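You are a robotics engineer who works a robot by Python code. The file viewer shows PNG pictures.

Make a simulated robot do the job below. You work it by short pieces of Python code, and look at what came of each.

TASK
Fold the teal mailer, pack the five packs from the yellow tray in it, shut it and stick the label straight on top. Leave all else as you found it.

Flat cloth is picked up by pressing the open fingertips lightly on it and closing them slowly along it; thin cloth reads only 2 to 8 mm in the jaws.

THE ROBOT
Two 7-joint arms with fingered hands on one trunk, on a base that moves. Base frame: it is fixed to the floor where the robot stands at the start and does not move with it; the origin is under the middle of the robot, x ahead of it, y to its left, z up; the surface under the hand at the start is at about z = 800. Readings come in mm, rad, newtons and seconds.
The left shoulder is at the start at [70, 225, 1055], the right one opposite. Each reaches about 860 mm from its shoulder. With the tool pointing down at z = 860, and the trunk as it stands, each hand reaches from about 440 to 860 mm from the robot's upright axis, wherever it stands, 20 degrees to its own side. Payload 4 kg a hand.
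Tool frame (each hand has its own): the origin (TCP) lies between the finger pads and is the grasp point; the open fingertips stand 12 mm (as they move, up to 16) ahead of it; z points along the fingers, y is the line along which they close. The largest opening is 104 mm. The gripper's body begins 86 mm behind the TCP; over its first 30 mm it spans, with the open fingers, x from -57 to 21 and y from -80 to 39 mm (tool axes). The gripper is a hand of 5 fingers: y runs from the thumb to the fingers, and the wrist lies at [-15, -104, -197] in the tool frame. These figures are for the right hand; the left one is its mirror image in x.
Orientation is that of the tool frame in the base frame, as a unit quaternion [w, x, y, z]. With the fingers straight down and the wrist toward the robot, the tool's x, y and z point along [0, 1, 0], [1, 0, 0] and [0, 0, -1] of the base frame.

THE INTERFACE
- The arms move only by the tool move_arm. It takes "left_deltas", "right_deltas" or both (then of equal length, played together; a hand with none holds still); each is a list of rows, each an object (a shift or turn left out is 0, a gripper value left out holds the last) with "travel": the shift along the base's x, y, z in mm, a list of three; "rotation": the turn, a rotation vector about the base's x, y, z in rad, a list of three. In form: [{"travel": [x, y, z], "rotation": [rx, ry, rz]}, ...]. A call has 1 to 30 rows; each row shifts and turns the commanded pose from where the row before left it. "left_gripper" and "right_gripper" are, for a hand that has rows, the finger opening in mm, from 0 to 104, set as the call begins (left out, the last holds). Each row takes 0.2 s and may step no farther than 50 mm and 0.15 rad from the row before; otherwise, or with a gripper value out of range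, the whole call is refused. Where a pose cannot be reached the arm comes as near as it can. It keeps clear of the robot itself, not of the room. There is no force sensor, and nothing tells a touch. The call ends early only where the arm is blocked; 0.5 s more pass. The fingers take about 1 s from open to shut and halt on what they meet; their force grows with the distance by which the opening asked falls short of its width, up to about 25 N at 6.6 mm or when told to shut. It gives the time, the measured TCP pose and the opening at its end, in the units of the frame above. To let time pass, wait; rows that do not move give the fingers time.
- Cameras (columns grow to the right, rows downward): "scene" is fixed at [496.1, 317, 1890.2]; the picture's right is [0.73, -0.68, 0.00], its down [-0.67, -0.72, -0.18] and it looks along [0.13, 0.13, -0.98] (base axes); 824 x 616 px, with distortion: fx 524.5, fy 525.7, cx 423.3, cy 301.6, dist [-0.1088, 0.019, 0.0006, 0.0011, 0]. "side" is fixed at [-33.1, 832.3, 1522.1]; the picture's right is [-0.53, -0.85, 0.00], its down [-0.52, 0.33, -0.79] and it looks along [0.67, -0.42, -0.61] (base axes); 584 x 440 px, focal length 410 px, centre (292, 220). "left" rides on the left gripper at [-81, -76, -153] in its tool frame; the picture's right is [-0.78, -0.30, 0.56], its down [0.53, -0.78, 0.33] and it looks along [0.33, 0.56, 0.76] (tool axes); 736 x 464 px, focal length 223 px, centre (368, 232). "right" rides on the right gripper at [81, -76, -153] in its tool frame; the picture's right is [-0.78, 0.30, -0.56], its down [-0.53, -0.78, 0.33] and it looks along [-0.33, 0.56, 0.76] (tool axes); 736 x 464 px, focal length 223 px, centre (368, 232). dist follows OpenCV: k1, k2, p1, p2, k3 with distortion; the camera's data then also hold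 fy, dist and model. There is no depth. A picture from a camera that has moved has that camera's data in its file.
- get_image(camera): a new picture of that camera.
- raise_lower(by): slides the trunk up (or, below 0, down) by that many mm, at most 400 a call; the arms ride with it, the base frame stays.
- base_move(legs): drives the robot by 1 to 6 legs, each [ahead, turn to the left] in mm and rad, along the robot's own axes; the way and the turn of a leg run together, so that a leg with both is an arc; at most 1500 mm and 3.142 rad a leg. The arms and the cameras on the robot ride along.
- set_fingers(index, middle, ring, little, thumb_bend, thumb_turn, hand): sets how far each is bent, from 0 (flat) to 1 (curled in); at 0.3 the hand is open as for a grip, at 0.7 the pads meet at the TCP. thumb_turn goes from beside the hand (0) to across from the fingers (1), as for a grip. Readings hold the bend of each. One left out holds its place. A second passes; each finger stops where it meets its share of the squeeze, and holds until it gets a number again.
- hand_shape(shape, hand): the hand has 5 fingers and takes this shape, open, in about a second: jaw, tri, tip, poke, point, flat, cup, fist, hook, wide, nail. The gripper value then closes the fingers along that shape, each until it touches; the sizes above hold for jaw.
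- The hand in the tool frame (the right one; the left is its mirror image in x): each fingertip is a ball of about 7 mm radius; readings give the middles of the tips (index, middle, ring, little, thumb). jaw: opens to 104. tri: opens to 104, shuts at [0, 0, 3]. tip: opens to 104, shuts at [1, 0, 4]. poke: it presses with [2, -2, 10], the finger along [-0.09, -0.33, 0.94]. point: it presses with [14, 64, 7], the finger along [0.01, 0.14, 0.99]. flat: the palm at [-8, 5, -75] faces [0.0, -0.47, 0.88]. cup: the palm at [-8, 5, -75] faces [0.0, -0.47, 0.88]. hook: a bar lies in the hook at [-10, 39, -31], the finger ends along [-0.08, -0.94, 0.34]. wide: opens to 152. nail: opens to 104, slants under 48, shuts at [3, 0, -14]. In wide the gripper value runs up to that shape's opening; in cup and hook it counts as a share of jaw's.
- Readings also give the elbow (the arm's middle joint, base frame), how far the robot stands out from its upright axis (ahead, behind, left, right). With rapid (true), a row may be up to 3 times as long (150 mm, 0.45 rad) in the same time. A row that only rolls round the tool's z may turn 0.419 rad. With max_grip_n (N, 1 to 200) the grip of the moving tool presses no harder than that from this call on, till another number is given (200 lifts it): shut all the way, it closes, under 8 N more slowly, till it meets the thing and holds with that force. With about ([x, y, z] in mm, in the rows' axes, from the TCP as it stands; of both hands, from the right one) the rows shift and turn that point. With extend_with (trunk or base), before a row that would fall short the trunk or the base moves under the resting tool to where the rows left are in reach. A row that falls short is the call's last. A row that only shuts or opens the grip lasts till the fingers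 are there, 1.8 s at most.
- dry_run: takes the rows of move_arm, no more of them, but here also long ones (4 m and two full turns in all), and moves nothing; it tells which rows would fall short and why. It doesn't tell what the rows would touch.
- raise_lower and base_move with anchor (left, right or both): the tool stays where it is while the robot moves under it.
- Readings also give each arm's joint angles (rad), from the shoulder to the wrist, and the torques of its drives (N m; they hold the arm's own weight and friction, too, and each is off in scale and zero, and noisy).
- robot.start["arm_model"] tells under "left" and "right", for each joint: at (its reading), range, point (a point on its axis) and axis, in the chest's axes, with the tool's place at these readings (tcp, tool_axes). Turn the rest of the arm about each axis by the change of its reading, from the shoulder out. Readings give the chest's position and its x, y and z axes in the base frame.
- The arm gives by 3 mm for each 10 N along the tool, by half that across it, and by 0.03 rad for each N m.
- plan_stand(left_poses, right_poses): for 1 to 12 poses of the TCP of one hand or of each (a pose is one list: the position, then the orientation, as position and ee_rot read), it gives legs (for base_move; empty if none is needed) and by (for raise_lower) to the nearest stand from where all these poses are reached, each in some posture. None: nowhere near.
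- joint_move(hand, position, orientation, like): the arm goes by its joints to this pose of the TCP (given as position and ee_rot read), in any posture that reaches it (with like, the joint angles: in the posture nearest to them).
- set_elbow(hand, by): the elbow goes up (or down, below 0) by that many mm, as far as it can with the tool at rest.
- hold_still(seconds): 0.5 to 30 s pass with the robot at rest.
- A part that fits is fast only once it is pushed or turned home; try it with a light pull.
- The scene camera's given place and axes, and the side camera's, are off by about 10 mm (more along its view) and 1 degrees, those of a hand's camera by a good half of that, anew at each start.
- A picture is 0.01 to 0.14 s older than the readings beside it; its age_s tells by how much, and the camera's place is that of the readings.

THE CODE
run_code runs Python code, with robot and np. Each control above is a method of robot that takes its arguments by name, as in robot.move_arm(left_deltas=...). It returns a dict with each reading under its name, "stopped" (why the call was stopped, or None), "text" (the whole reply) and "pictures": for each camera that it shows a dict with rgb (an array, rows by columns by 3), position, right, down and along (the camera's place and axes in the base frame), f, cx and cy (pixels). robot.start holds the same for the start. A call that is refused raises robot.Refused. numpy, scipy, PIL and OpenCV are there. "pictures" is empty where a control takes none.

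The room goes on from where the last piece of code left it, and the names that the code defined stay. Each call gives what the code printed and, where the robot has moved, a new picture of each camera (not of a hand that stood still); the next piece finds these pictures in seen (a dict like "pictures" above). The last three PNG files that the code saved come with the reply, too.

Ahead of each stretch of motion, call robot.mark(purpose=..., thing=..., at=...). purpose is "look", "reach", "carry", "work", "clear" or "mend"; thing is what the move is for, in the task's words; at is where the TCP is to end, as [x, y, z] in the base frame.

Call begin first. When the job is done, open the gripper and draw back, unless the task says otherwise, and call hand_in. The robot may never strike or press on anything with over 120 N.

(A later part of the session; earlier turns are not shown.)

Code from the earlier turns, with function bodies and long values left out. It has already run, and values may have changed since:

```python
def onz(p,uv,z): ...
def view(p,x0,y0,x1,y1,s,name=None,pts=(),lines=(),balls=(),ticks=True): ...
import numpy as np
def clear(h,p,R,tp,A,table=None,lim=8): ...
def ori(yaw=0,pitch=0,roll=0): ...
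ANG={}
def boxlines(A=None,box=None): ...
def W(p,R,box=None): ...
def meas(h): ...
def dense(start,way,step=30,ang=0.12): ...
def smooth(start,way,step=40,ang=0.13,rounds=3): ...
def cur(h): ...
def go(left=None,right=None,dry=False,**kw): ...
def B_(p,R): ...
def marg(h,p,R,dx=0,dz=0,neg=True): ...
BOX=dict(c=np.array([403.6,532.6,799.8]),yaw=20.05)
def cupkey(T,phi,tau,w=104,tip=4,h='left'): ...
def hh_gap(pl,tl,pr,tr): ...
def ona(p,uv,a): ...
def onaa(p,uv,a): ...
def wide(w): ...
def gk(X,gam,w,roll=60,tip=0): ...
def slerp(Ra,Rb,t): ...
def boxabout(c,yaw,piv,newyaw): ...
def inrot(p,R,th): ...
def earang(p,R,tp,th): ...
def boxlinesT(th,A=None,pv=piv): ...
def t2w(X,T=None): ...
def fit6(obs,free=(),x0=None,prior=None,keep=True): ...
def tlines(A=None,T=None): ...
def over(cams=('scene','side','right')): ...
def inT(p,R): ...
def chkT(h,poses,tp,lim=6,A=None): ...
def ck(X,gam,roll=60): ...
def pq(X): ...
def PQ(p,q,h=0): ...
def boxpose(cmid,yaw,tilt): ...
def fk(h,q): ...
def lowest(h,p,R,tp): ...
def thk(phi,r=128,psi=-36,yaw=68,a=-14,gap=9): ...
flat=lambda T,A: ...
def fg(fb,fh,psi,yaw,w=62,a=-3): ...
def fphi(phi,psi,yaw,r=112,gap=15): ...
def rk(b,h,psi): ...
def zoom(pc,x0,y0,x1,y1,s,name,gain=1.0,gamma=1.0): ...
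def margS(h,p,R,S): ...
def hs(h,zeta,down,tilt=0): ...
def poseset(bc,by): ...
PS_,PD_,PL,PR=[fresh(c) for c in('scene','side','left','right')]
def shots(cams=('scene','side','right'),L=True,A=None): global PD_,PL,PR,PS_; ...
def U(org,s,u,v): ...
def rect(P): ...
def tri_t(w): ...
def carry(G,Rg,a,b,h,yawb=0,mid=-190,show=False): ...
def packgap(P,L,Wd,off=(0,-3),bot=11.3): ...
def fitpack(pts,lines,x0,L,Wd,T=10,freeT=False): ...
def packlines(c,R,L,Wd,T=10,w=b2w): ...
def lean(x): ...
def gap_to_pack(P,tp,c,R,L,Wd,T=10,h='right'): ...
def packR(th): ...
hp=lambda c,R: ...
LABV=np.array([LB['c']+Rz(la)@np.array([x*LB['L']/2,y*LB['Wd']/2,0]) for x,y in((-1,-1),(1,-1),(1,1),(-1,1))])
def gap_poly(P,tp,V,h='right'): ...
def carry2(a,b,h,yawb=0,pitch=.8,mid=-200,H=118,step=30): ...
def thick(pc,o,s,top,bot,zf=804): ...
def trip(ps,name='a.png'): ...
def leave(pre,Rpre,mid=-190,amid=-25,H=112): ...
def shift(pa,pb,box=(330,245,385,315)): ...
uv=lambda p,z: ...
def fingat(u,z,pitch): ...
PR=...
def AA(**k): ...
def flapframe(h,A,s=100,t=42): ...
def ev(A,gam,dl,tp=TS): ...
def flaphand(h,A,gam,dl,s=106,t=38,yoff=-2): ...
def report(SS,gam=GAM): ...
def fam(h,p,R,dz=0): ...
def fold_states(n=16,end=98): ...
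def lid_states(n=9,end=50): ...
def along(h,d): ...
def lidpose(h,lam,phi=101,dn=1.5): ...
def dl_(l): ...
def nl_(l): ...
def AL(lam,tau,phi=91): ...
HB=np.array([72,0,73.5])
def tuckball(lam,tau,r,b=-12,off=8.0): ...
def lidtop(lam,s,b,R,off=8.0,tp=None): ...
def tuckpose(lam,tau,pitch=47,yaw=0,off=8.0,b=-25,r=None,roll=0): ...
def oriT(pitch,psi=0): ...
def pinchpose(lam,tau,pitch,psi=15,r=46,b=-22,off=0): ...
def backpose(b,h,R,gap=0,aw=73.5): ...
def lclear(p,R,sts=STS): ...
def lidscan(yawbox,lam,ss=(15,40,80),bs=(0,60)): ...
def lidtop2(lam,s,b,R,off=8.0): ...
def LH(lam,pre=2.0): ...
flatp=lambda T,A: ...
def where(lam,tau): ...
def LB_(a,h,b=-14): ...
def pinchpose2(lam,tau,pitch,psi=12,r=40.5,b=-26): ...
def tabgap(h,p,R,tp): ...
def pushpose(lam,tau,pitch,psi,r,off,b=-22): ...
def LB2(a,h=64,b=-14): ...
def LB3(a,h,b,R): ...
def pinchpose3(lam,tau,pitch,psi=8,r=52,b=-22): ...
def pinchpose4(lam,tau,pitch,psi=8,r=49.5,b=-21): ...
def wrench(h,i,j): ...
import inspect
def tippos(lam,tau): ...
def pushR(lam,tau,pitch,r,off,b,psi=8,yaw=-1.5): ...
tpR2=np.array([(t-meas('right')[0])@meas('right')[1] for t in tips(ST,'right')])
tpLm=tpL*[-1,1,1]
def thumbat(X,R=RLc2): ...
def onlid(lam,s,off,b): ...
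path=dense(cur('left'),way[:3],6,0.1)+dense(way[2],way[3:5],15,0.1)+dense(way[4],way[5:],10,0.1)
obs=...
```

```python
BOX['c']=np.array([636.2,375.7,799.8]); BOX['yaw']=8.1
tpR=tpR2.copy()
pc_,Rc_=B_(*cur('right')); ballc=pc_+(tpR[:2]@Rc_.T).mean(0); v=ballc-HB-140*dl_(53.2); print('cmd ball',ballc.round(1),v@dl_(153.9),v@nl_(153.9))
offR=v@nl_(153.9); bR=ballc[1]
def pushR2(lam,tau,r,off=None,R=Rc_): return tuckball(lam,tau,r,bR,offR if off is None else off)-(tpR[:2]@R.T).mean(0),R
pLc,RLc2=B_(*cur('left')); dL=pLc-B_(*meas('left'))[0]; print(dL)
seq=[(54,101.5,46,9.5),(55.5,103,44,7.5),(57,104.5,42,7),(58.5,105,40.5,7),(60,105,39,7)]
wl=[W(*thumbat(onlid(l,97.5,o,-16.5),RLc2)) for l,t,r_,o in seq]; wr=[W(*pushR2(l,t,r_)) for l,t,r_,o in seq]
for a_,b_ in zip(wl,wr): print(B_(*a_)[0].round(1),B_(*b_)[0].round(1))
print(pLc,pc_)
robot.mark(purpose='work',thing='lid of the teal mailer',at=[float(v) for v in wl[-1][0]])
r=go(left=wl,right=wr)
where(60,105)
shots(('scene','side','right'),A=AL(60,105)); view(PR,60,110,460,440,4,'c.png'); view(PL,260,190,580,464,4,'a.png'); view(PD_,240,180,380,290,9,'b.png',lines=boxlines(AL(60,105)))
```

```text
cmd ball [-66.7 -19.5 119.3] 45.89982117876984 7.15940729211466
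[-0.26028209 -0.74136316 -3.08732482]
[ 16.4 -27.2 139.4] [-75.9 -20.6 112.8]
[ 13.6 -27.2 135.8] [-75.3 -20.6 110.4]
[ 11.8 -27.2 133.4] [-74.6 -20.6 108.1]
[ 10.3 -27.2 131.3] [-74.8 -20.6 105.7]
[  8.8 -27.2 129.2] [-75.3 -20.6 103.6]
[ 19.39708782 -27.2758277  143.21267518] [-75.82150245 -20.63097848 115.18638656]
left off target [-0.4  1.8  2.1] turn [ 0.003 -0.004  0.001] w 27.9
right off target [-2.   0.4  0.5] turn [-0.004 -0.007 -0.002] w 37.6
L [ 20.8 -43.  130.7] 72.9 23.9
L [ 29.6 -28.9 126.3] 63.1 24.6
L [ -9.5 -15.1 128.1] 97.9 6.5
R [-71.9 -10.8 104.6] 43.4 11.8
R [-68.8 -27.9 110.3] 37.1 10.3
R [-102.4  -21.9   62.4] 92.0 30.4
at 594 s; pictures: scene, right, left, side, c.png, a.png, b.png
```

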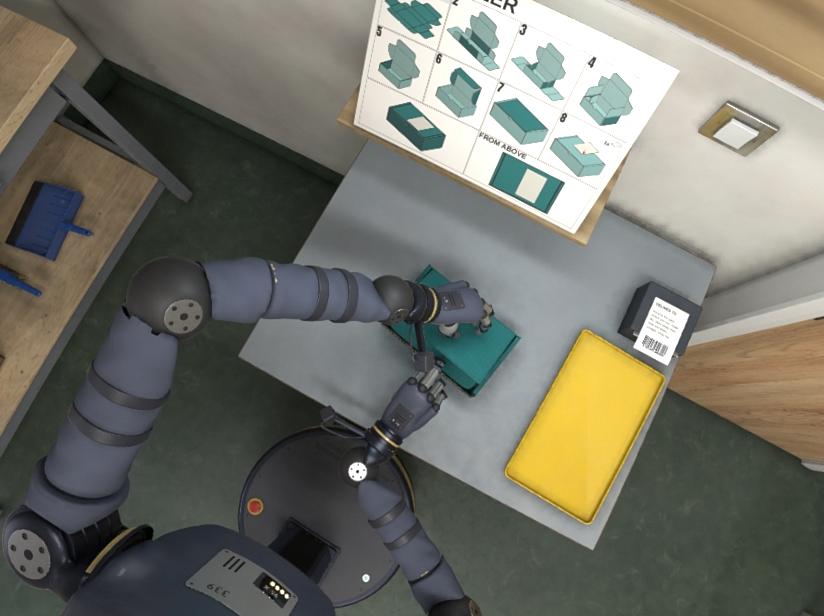

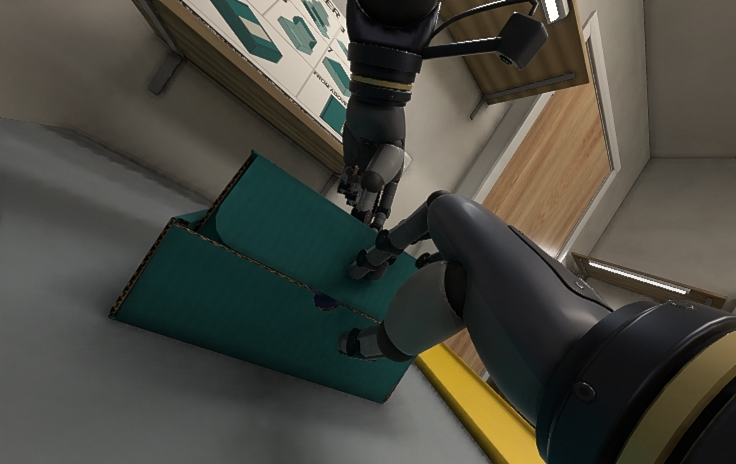

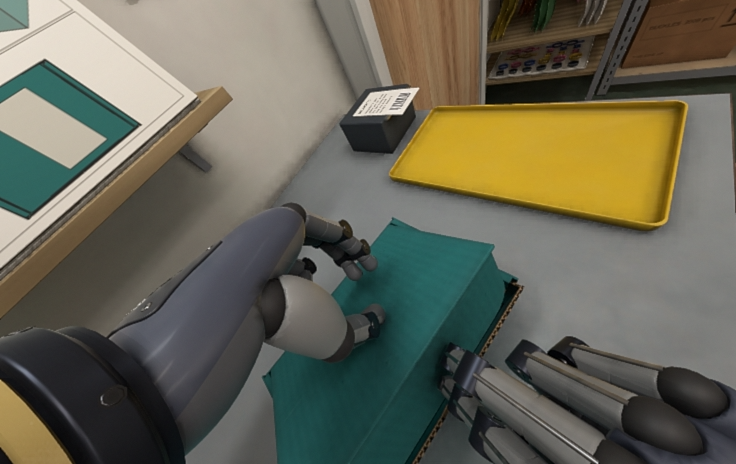

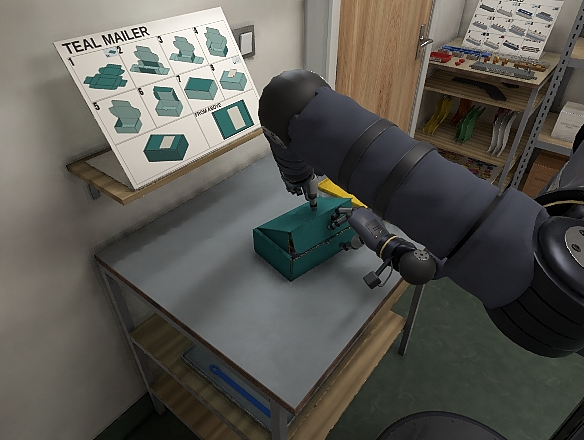

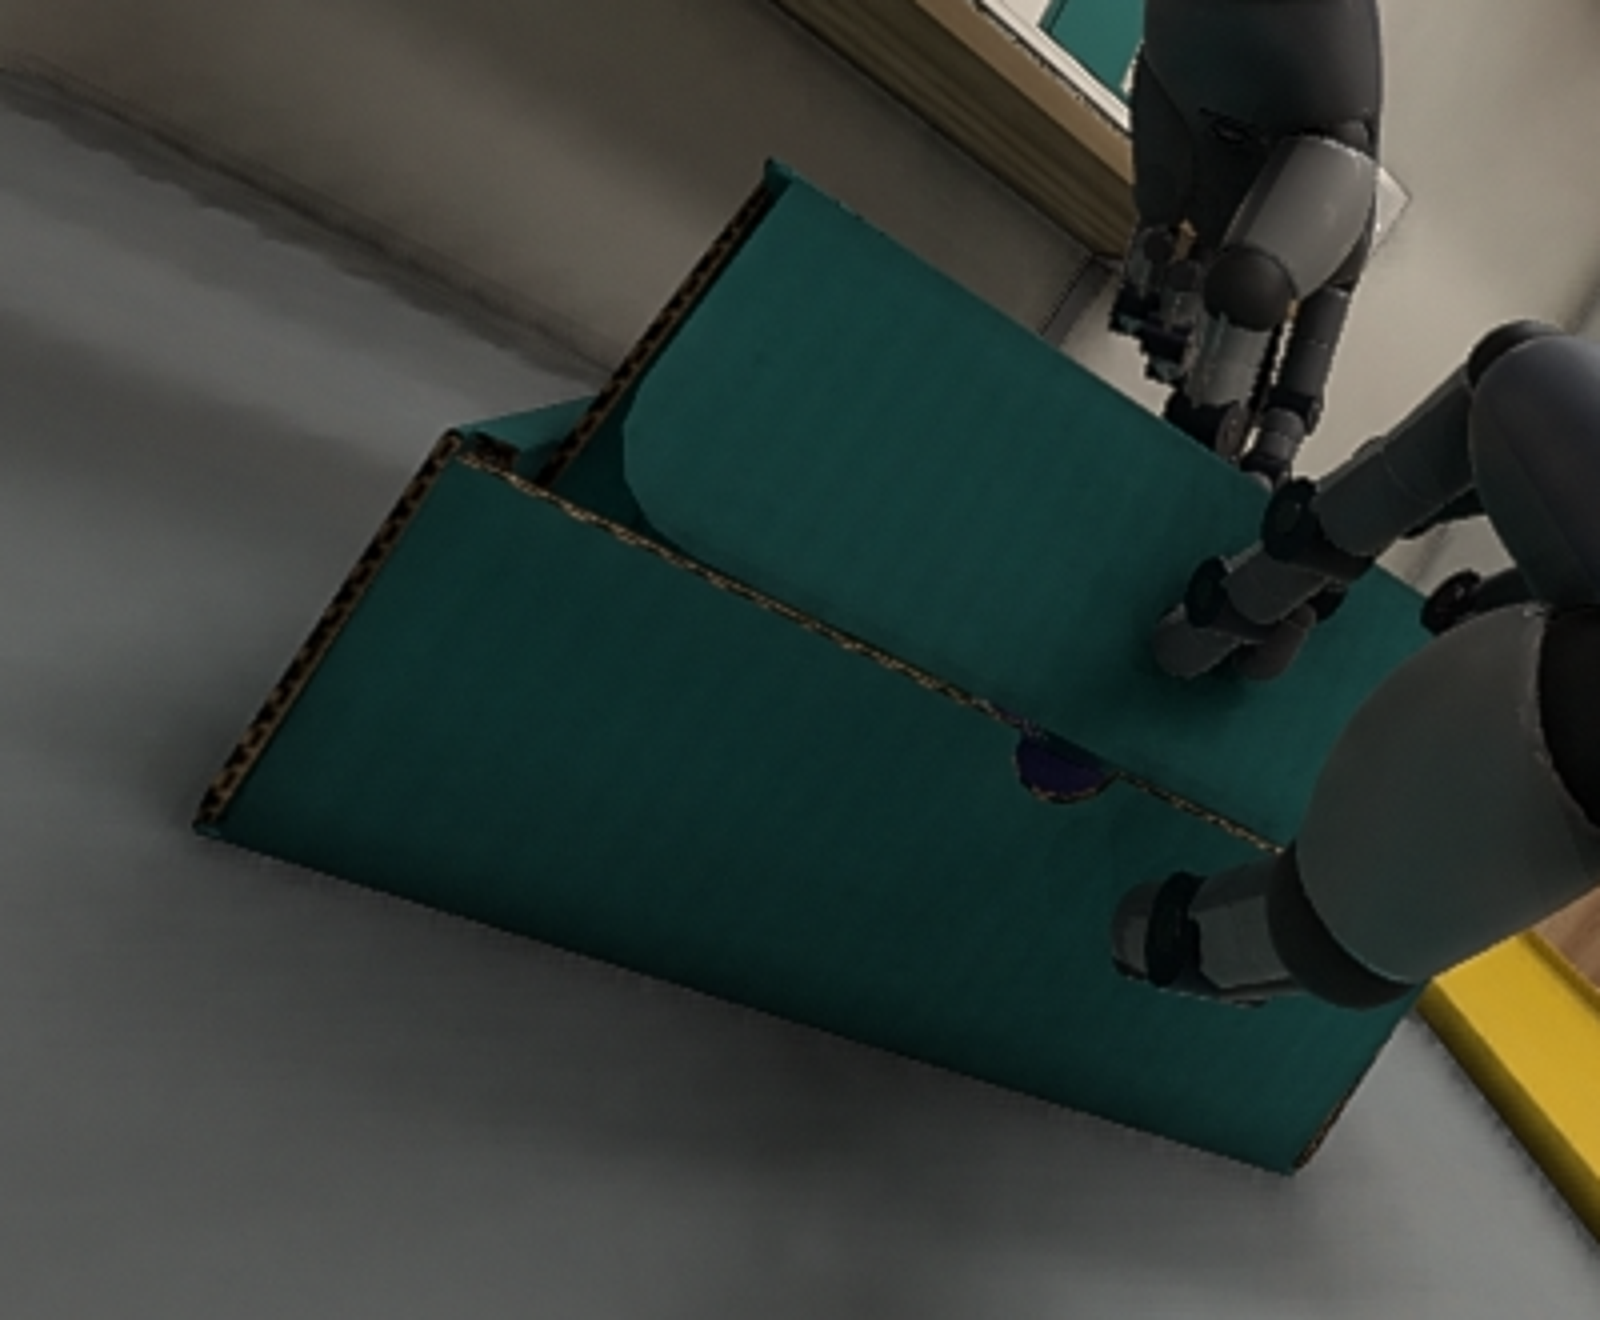

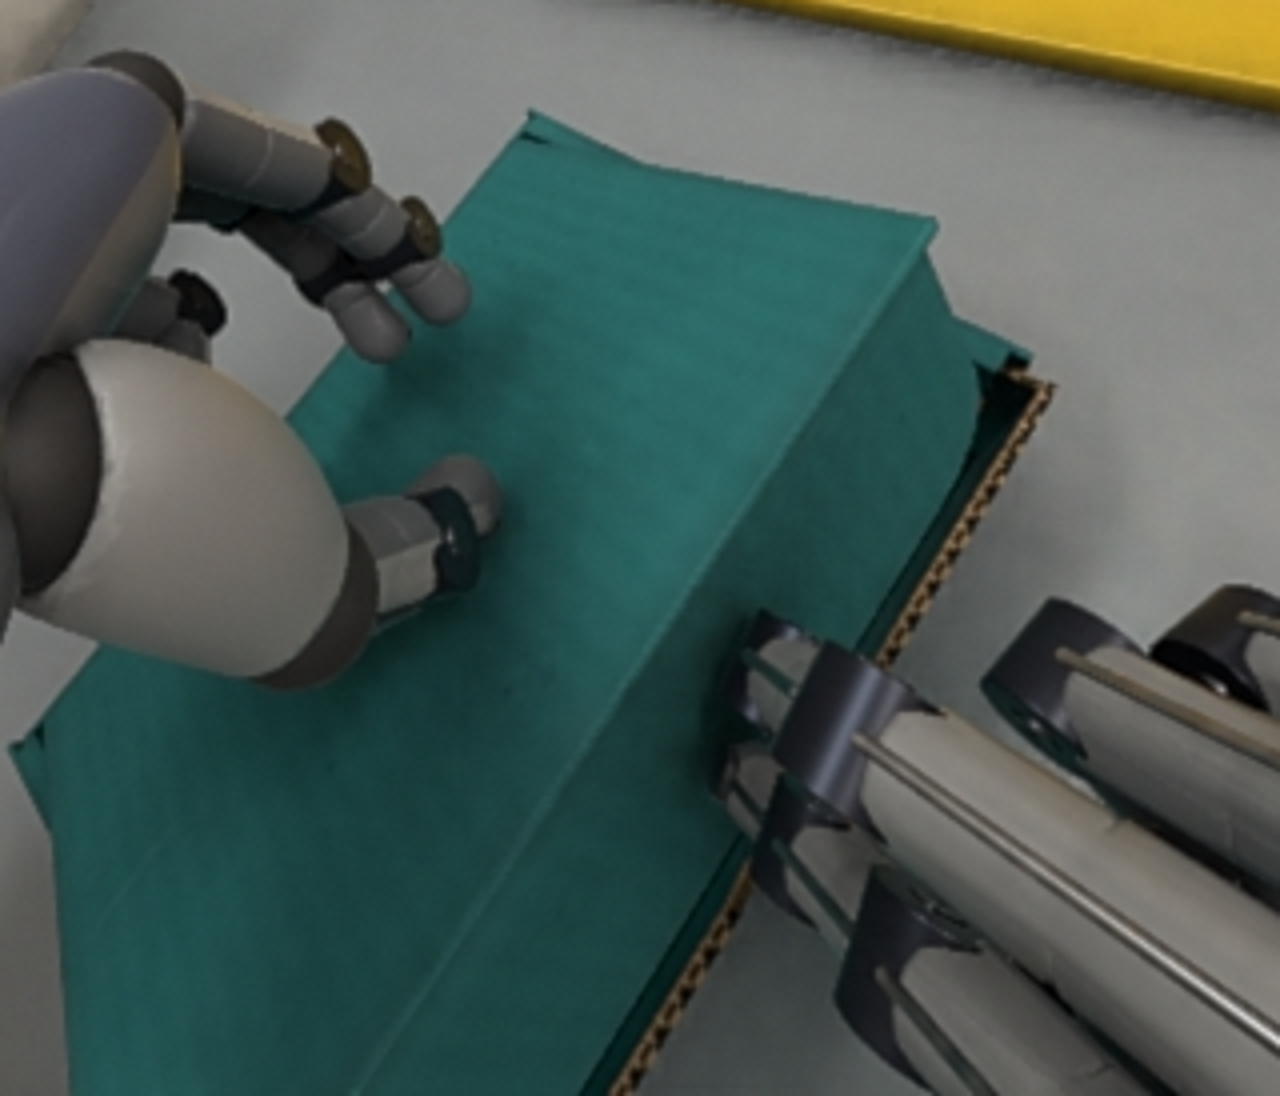

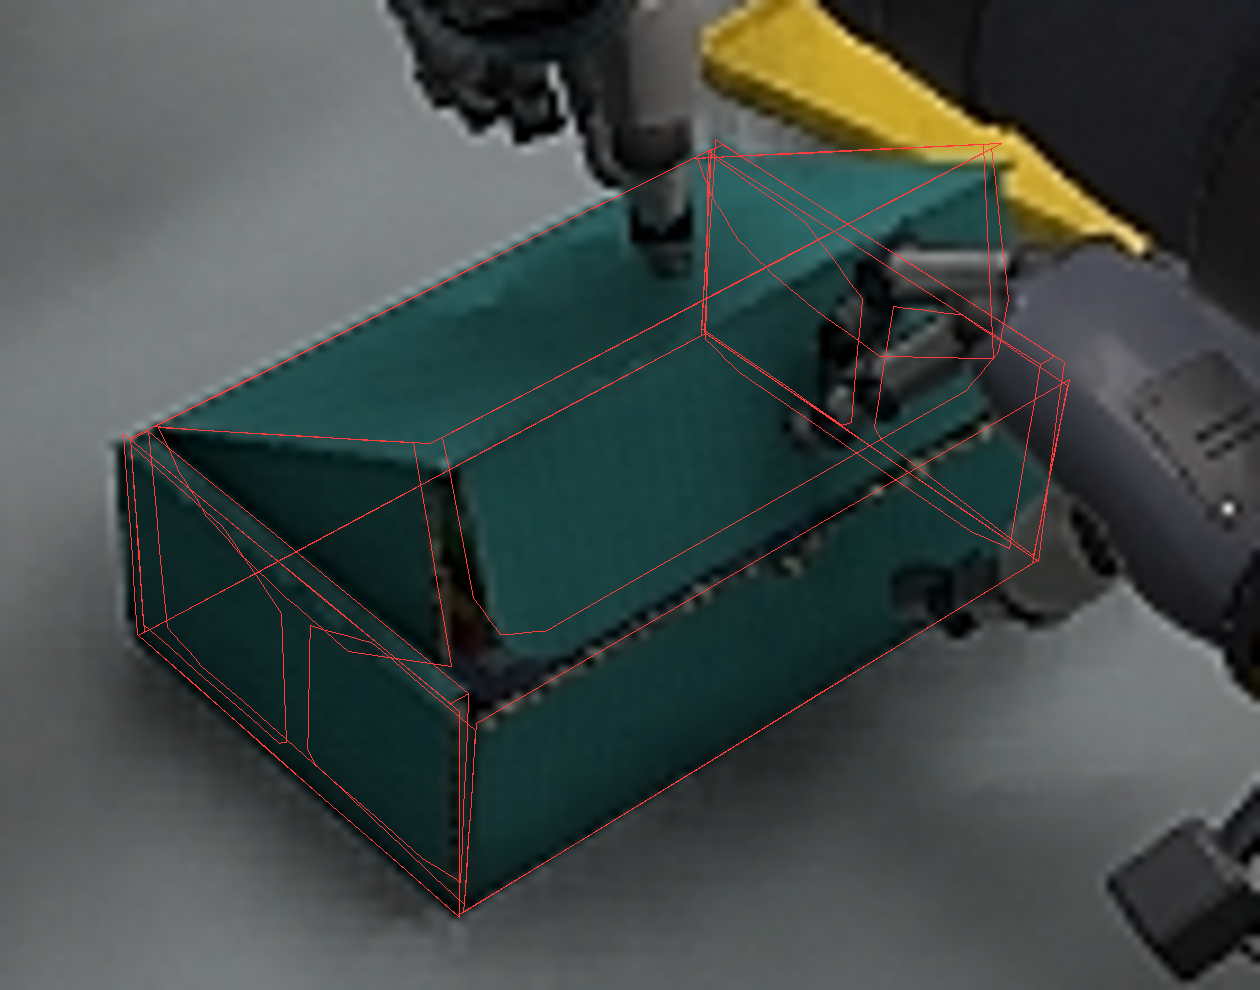

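```python
wl=[W(*thumbat(onlid(l,97.5,7,-16.5),RLc2)) for l in (61.5,63.2,65,67,69,71.5,74,76)]
wr=[W(*pushR2(*a_)) for a_ in [(61.5,105,37.5),(63.2,104.5,36),(65,103,34.5)]]
p3,R3=B_(*wr[-1])
wr+=[W(p3+d,R3) for d in ([-5,0,0],[-12,-1,2],[-21,-4,6],[-30,-10,12],[-36,-18,20])]
for a_,b_ in zip(wl,wr): print(B_(*a_)[0].round(1),B_(*b_)[0].round(1),round(hh_gap(a_,tpLm,b_,tpR)))
print(go(left=wl,right=wr,dry=True))
robot.mark(purpose='work',thing='lid of the teal mailer',at=[float(v) for v in wl[-1][0]])
r=go(left=wl,right=wr)
where(77,92)
shots(('scene','side','right'),A=AL(77,92)); view(PR,60,110,460,440,4,'c.png'); view(PL,260,190,580,464,4,'a.png'); view(PD_,240,180,380,290,9,'b.png',lines=boxlines(AL(77,92)))
```

```text
[  7.4 -27.2 127.1] [-75.8 -20.6 101.4] 43
[  5.9 -27.2 124.6] [-76.7 -20.6  98.9] 43
[  4.3 -27.2 121.9] [-78.2 -20.6  96.3] 43
[  2.7 -27.2 118.9] [-83.2 -20.6  96.3] 45
[  1.2 -27.2 115.9] [-90.2 -21.6  98.3] 50
[ -0.5 -27.2 112. ] [-99.2 -24.6 102.3] 57
[ -2.  -27.2 108. ] [-108.2  -30.6  108.3] 66
[ -3.2 -27.2 104.8] [-114.2  -38.6  116.3] 68
every row is in reach
left fingertips at the last pose, as now bent (base frame): [[651.0, 332.0, 905.0], [658.0, 348.0, 901.0], [642.0, 387.0, 952.0], [646.0, 400.0, 956.0], [617.0, 357.0, 902.0]]
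right fingertips at the last pose, as now bent (base frame): [[532.0, 332.0, 916.0], [538.0, 315.0, 921.0], [477.0, 290.0, 947.0], [473.0, 278.0, 949.0], [503.0, 317.0, 874.0]]
None
left off target [-1.7  2.   0.7] turn [-0.     0.001  0.   ] w 26.8
right off target [ 0.5 -0.5 -2.6] turn [-0.005 -0.006 -0.001] w 32.8
L [  7.5 -42.6 104.9] 69.9 16.1
L [ 16.3 -28.5 100.4] 60.3 13.7
L [-24.6 -14.9 101.4] 100.4 5.4
R [-106.4  -29.9  115.4] -2.2 43.2
R [-103.9  -47.7  119.8] -7.0 41.6
R [-134.6  -40.9   77.5] 40.4 63.6
at 597 s; pictures: scene, right, left, side, c.png, a.png, b.png
```

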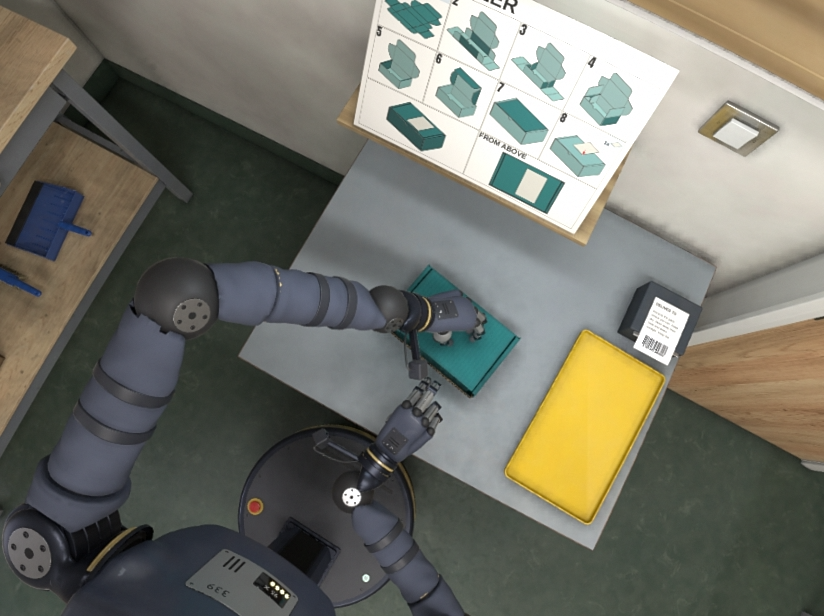

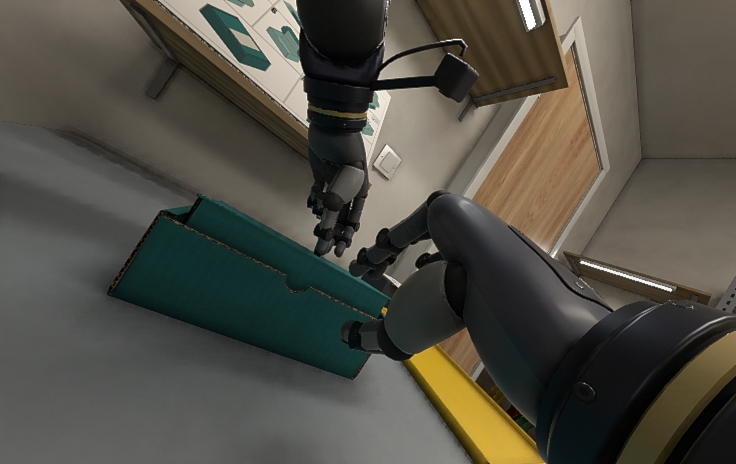

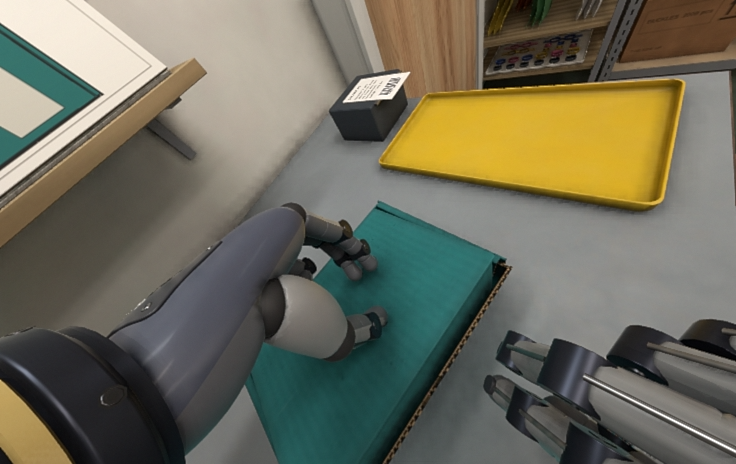

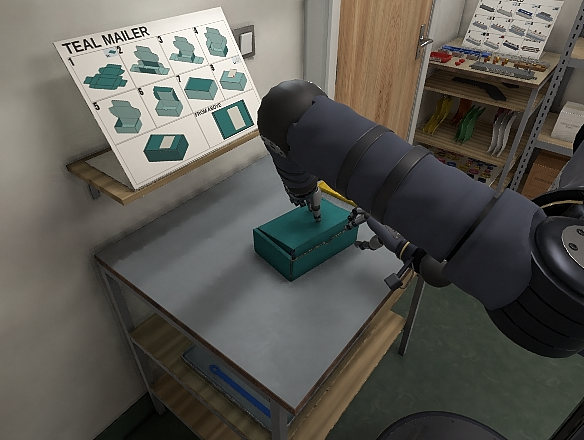

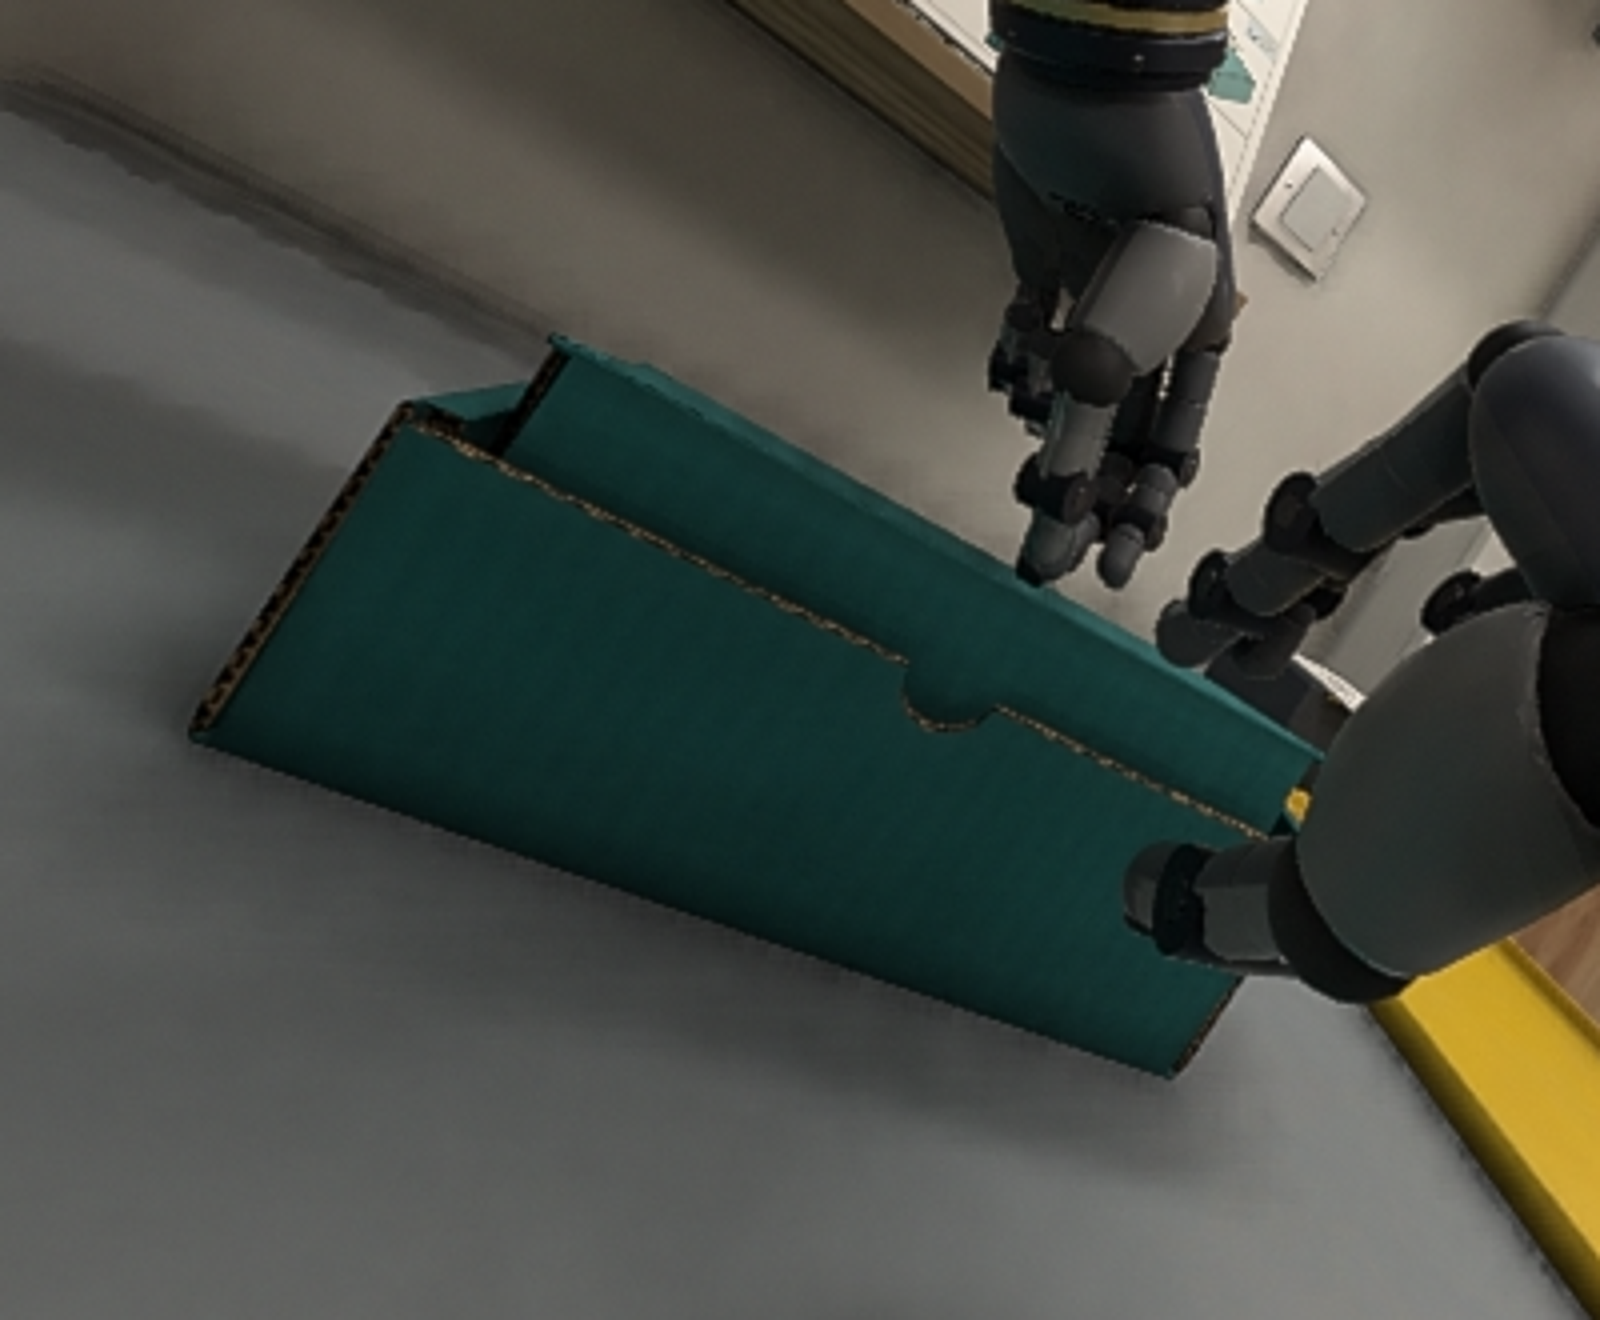

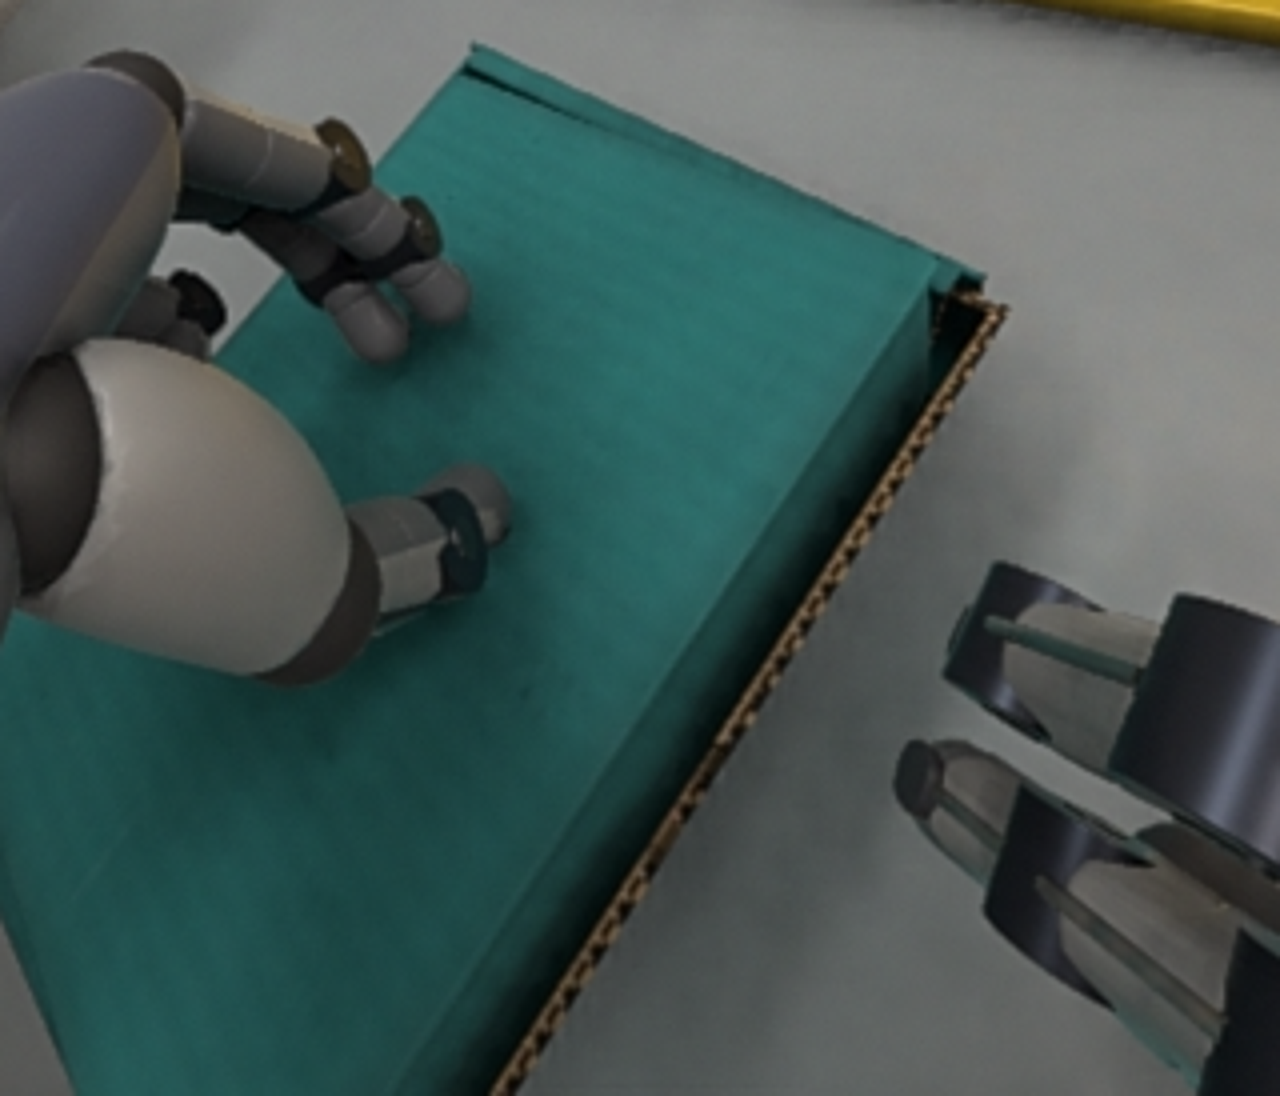

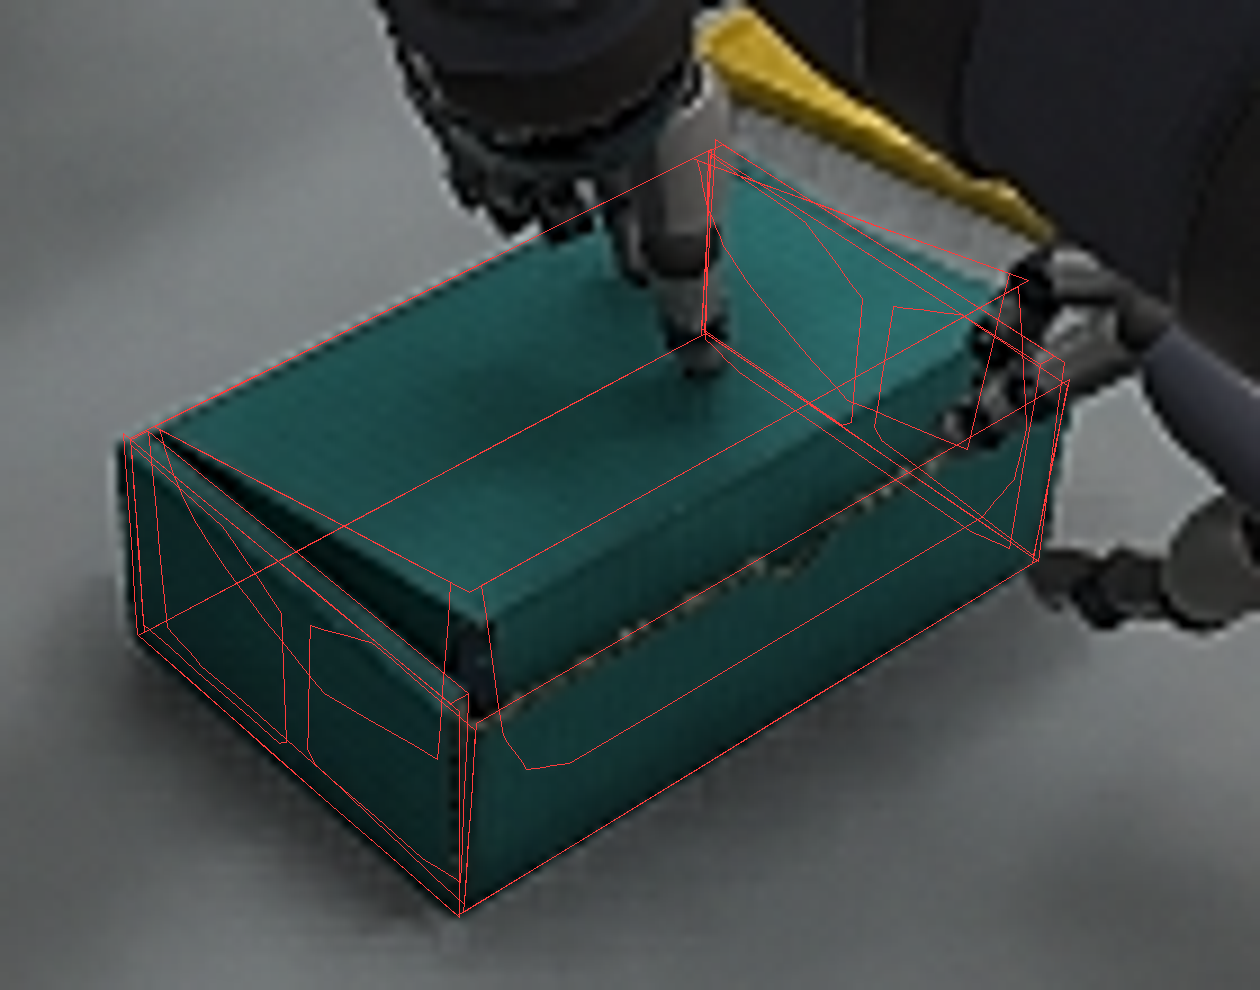

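```python
print(np.round(LABV,1))
view(PS_,605,265,725,385,10,'a.png',lines=[np.r_[LABV,LABV[:1]]]); view(PD_,285,125,360,185,16,'b.png',lines=[np.r_[LABV,LABV[:1]]]); view(PL,315,55,435,150,10,'c.png',lines=[np.r_[LABV,LABV[:1]]])
```

```text
[[ 902.7   36.8  871.3]
 [1010.4   75.   871.3]
 [ 984.8  147.   871.3]
 [ 877.1  108.8  871.3]]
at 597 s; pictures: a.png, b.png, c.png
```

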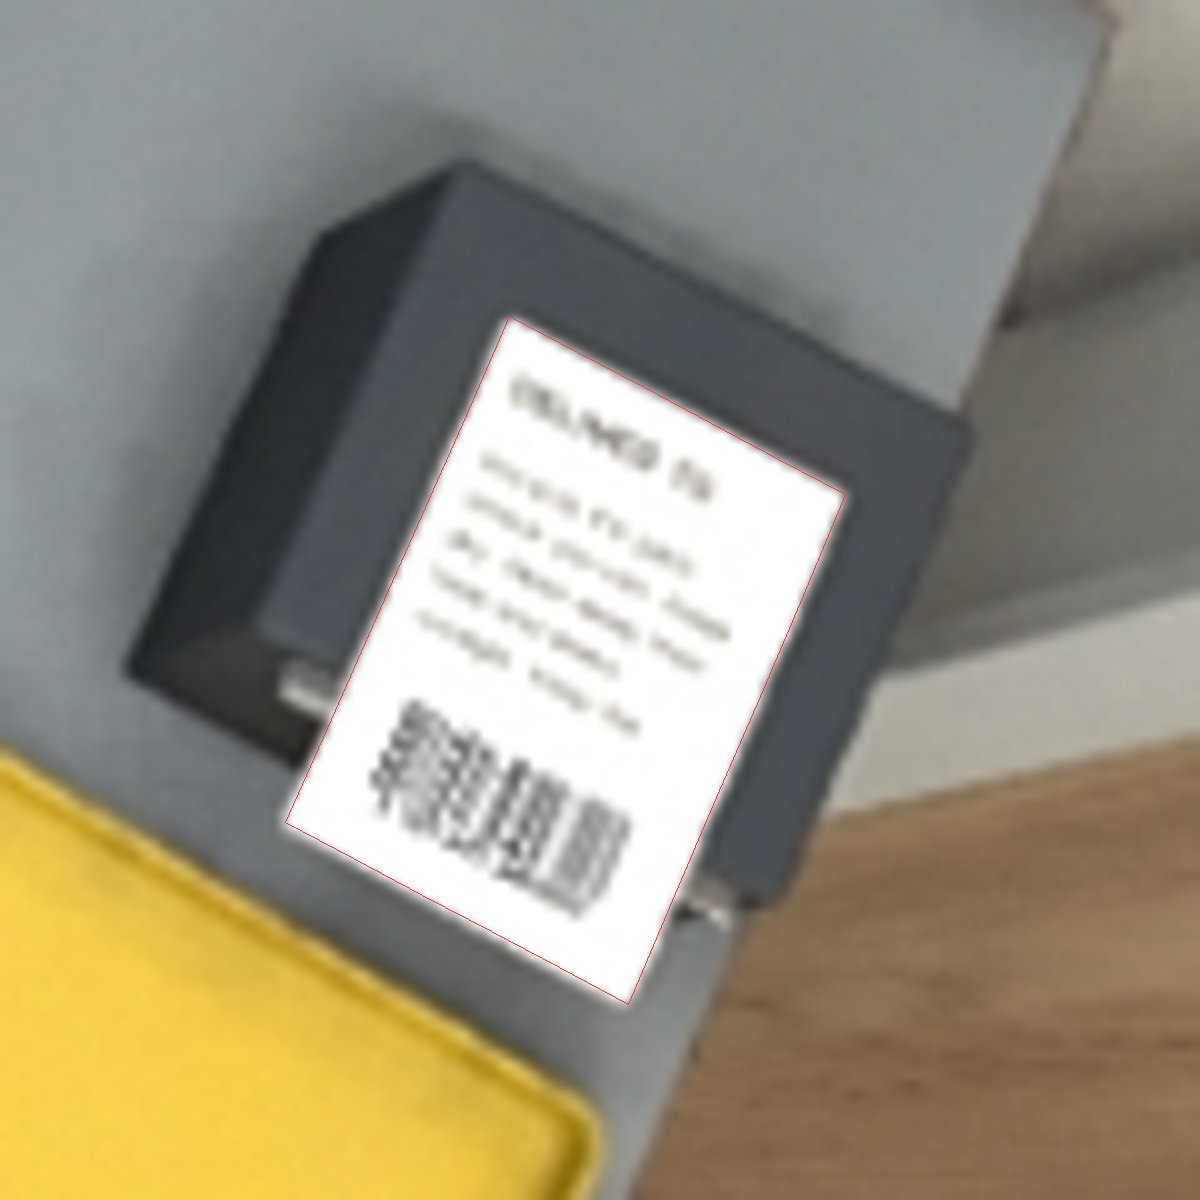

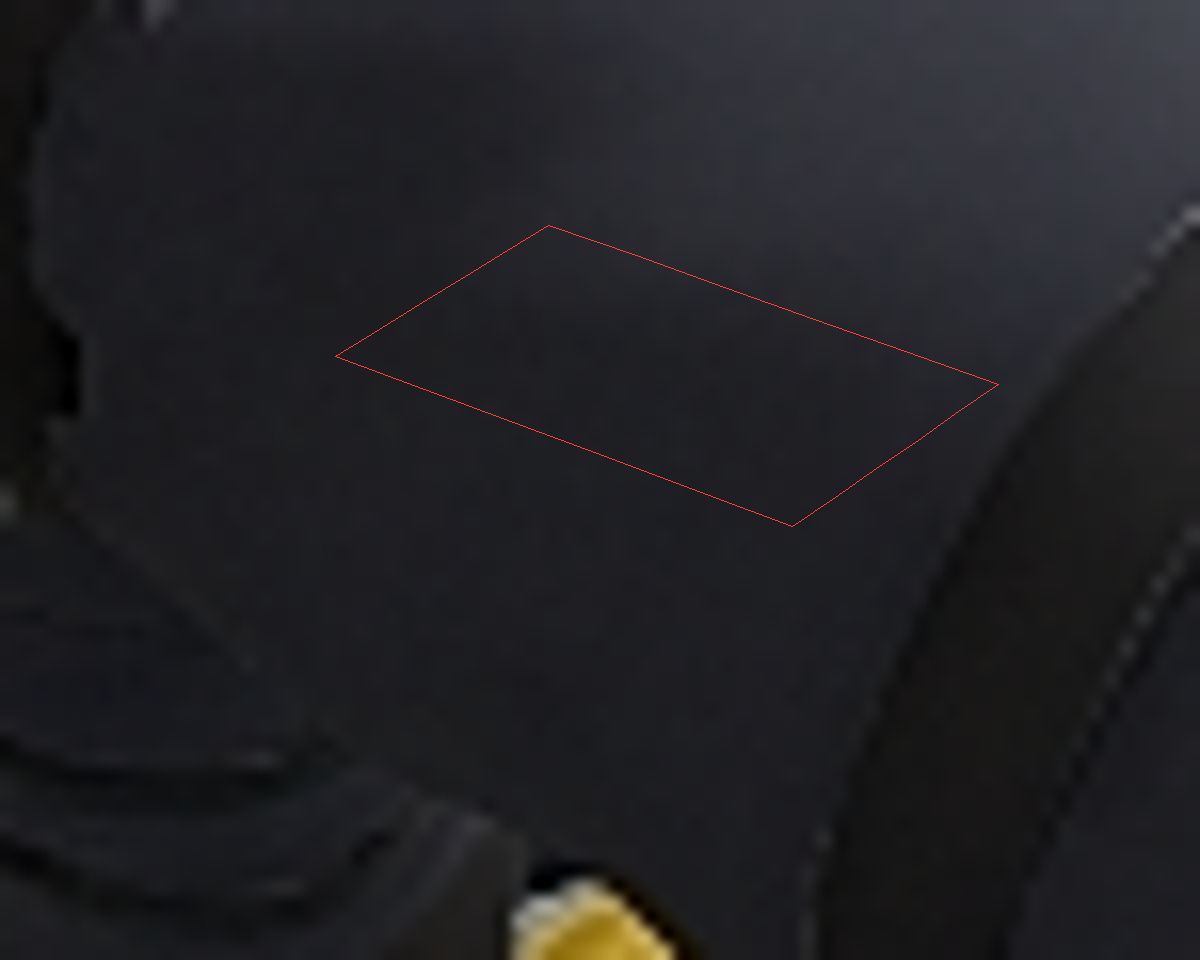

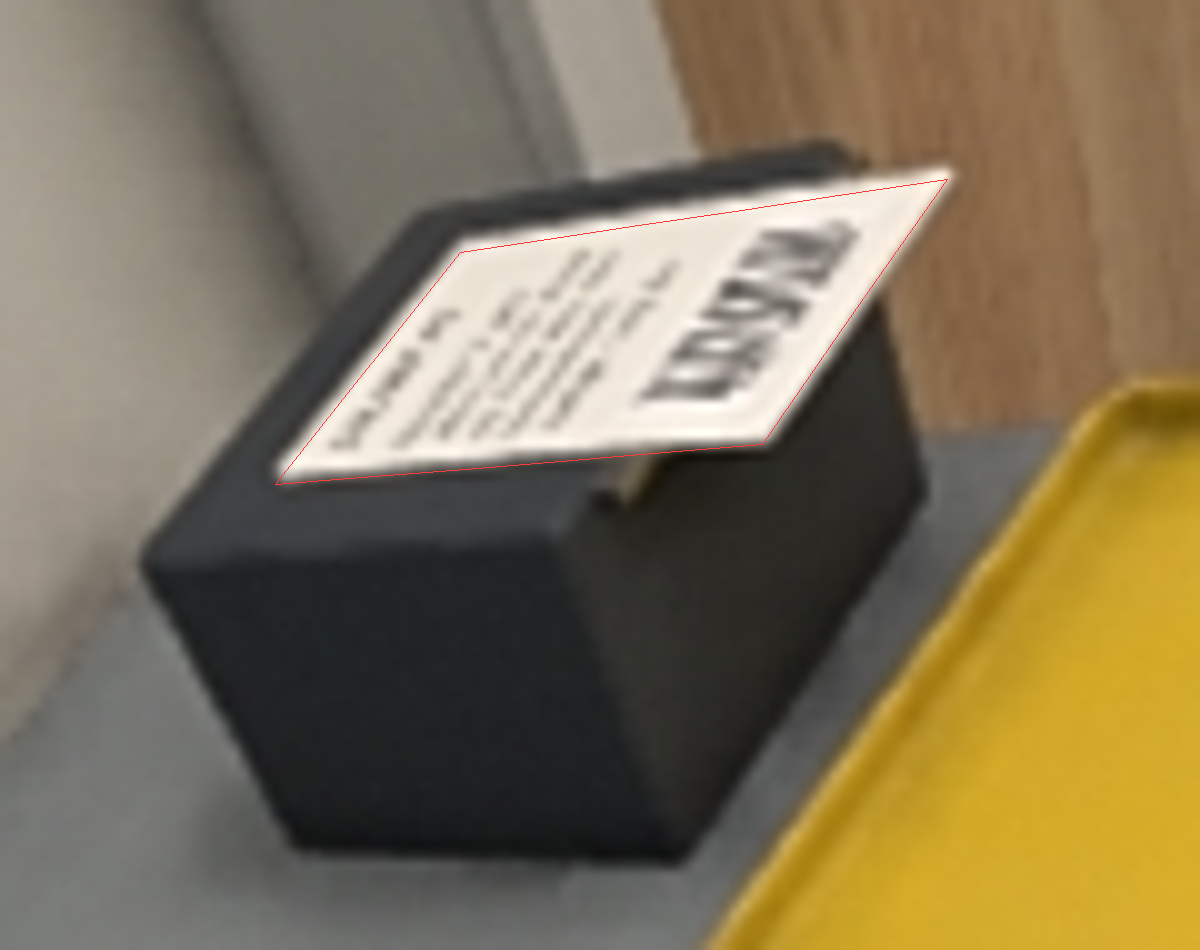

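```python
uL=np.array([np.cos(np.radians(19.5)),np.sin(np.radians(19.5)),0]); vL=np.array([-uL[1],uL[0],0]); EL=(LABV[0]+LABV[3])/2
RG=ori(19.5,60); PG=EL+13.4*uL+[0,0,2.3]; print(EL,PG)
tray=[onz(PS_,u,v,813) for u,v in [(585,330),(665,378),(590,523),(506,472)]] if len(inspect.signature(onz).parameters)==4 else None; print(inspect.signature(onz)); print(np.round(tray,0) if tray else None)
pre=PG-40*uL
way=[(np.array([548,245,945.]),ori(12,55)),(np.array([660,120,940.]),ori(17,57)),(PG-110*uL+[0,0,14],ori(19.5,59)),(pre,RG)]
pathR=smooth(cur('right'),way,step=38,ang=0.12); print(len(pathR))
tp32=tri_t(32)
for p,R in pathR: print(p.round(0),clear('right',*B_(p,R),tp32,AL(82,92),None,40)[:1],tabgap('right',p,R,tp32))
print(go(right=pathR+dense(pathR[-1],[(PG,RG)],20,0.1),dry=True))
try: print(marg('right',PG,RG))
except Exception as e: print(e)
```

```text
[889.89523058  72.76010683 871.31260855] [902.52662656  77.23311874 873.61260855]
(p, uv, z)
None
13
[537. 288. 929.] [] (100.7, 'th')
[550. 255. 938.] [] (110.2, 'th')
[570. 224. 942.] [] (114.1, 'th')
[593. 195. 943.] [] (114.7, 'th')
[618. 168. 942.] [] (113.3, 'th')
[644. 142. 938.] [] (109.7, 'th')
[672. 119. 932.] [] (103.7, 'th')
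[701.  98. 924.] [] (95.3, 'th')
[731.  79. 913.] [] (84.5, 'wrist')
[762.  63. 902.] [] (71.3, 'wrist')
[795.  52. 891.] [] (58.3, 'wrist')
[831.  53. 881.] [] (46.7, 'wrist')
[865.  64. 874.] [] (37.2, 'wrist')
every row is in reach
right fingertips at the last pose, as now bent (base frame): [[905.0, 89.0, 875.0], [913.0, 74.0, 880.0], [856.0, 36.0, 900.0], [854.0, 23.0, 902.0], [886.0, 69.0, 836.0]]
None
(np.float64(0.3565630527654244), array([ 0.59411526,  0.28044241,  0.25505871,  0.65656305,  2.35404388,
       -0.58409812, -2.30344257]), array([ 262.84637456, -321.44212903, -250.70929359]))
at 597 s; pictures: scene, side
```

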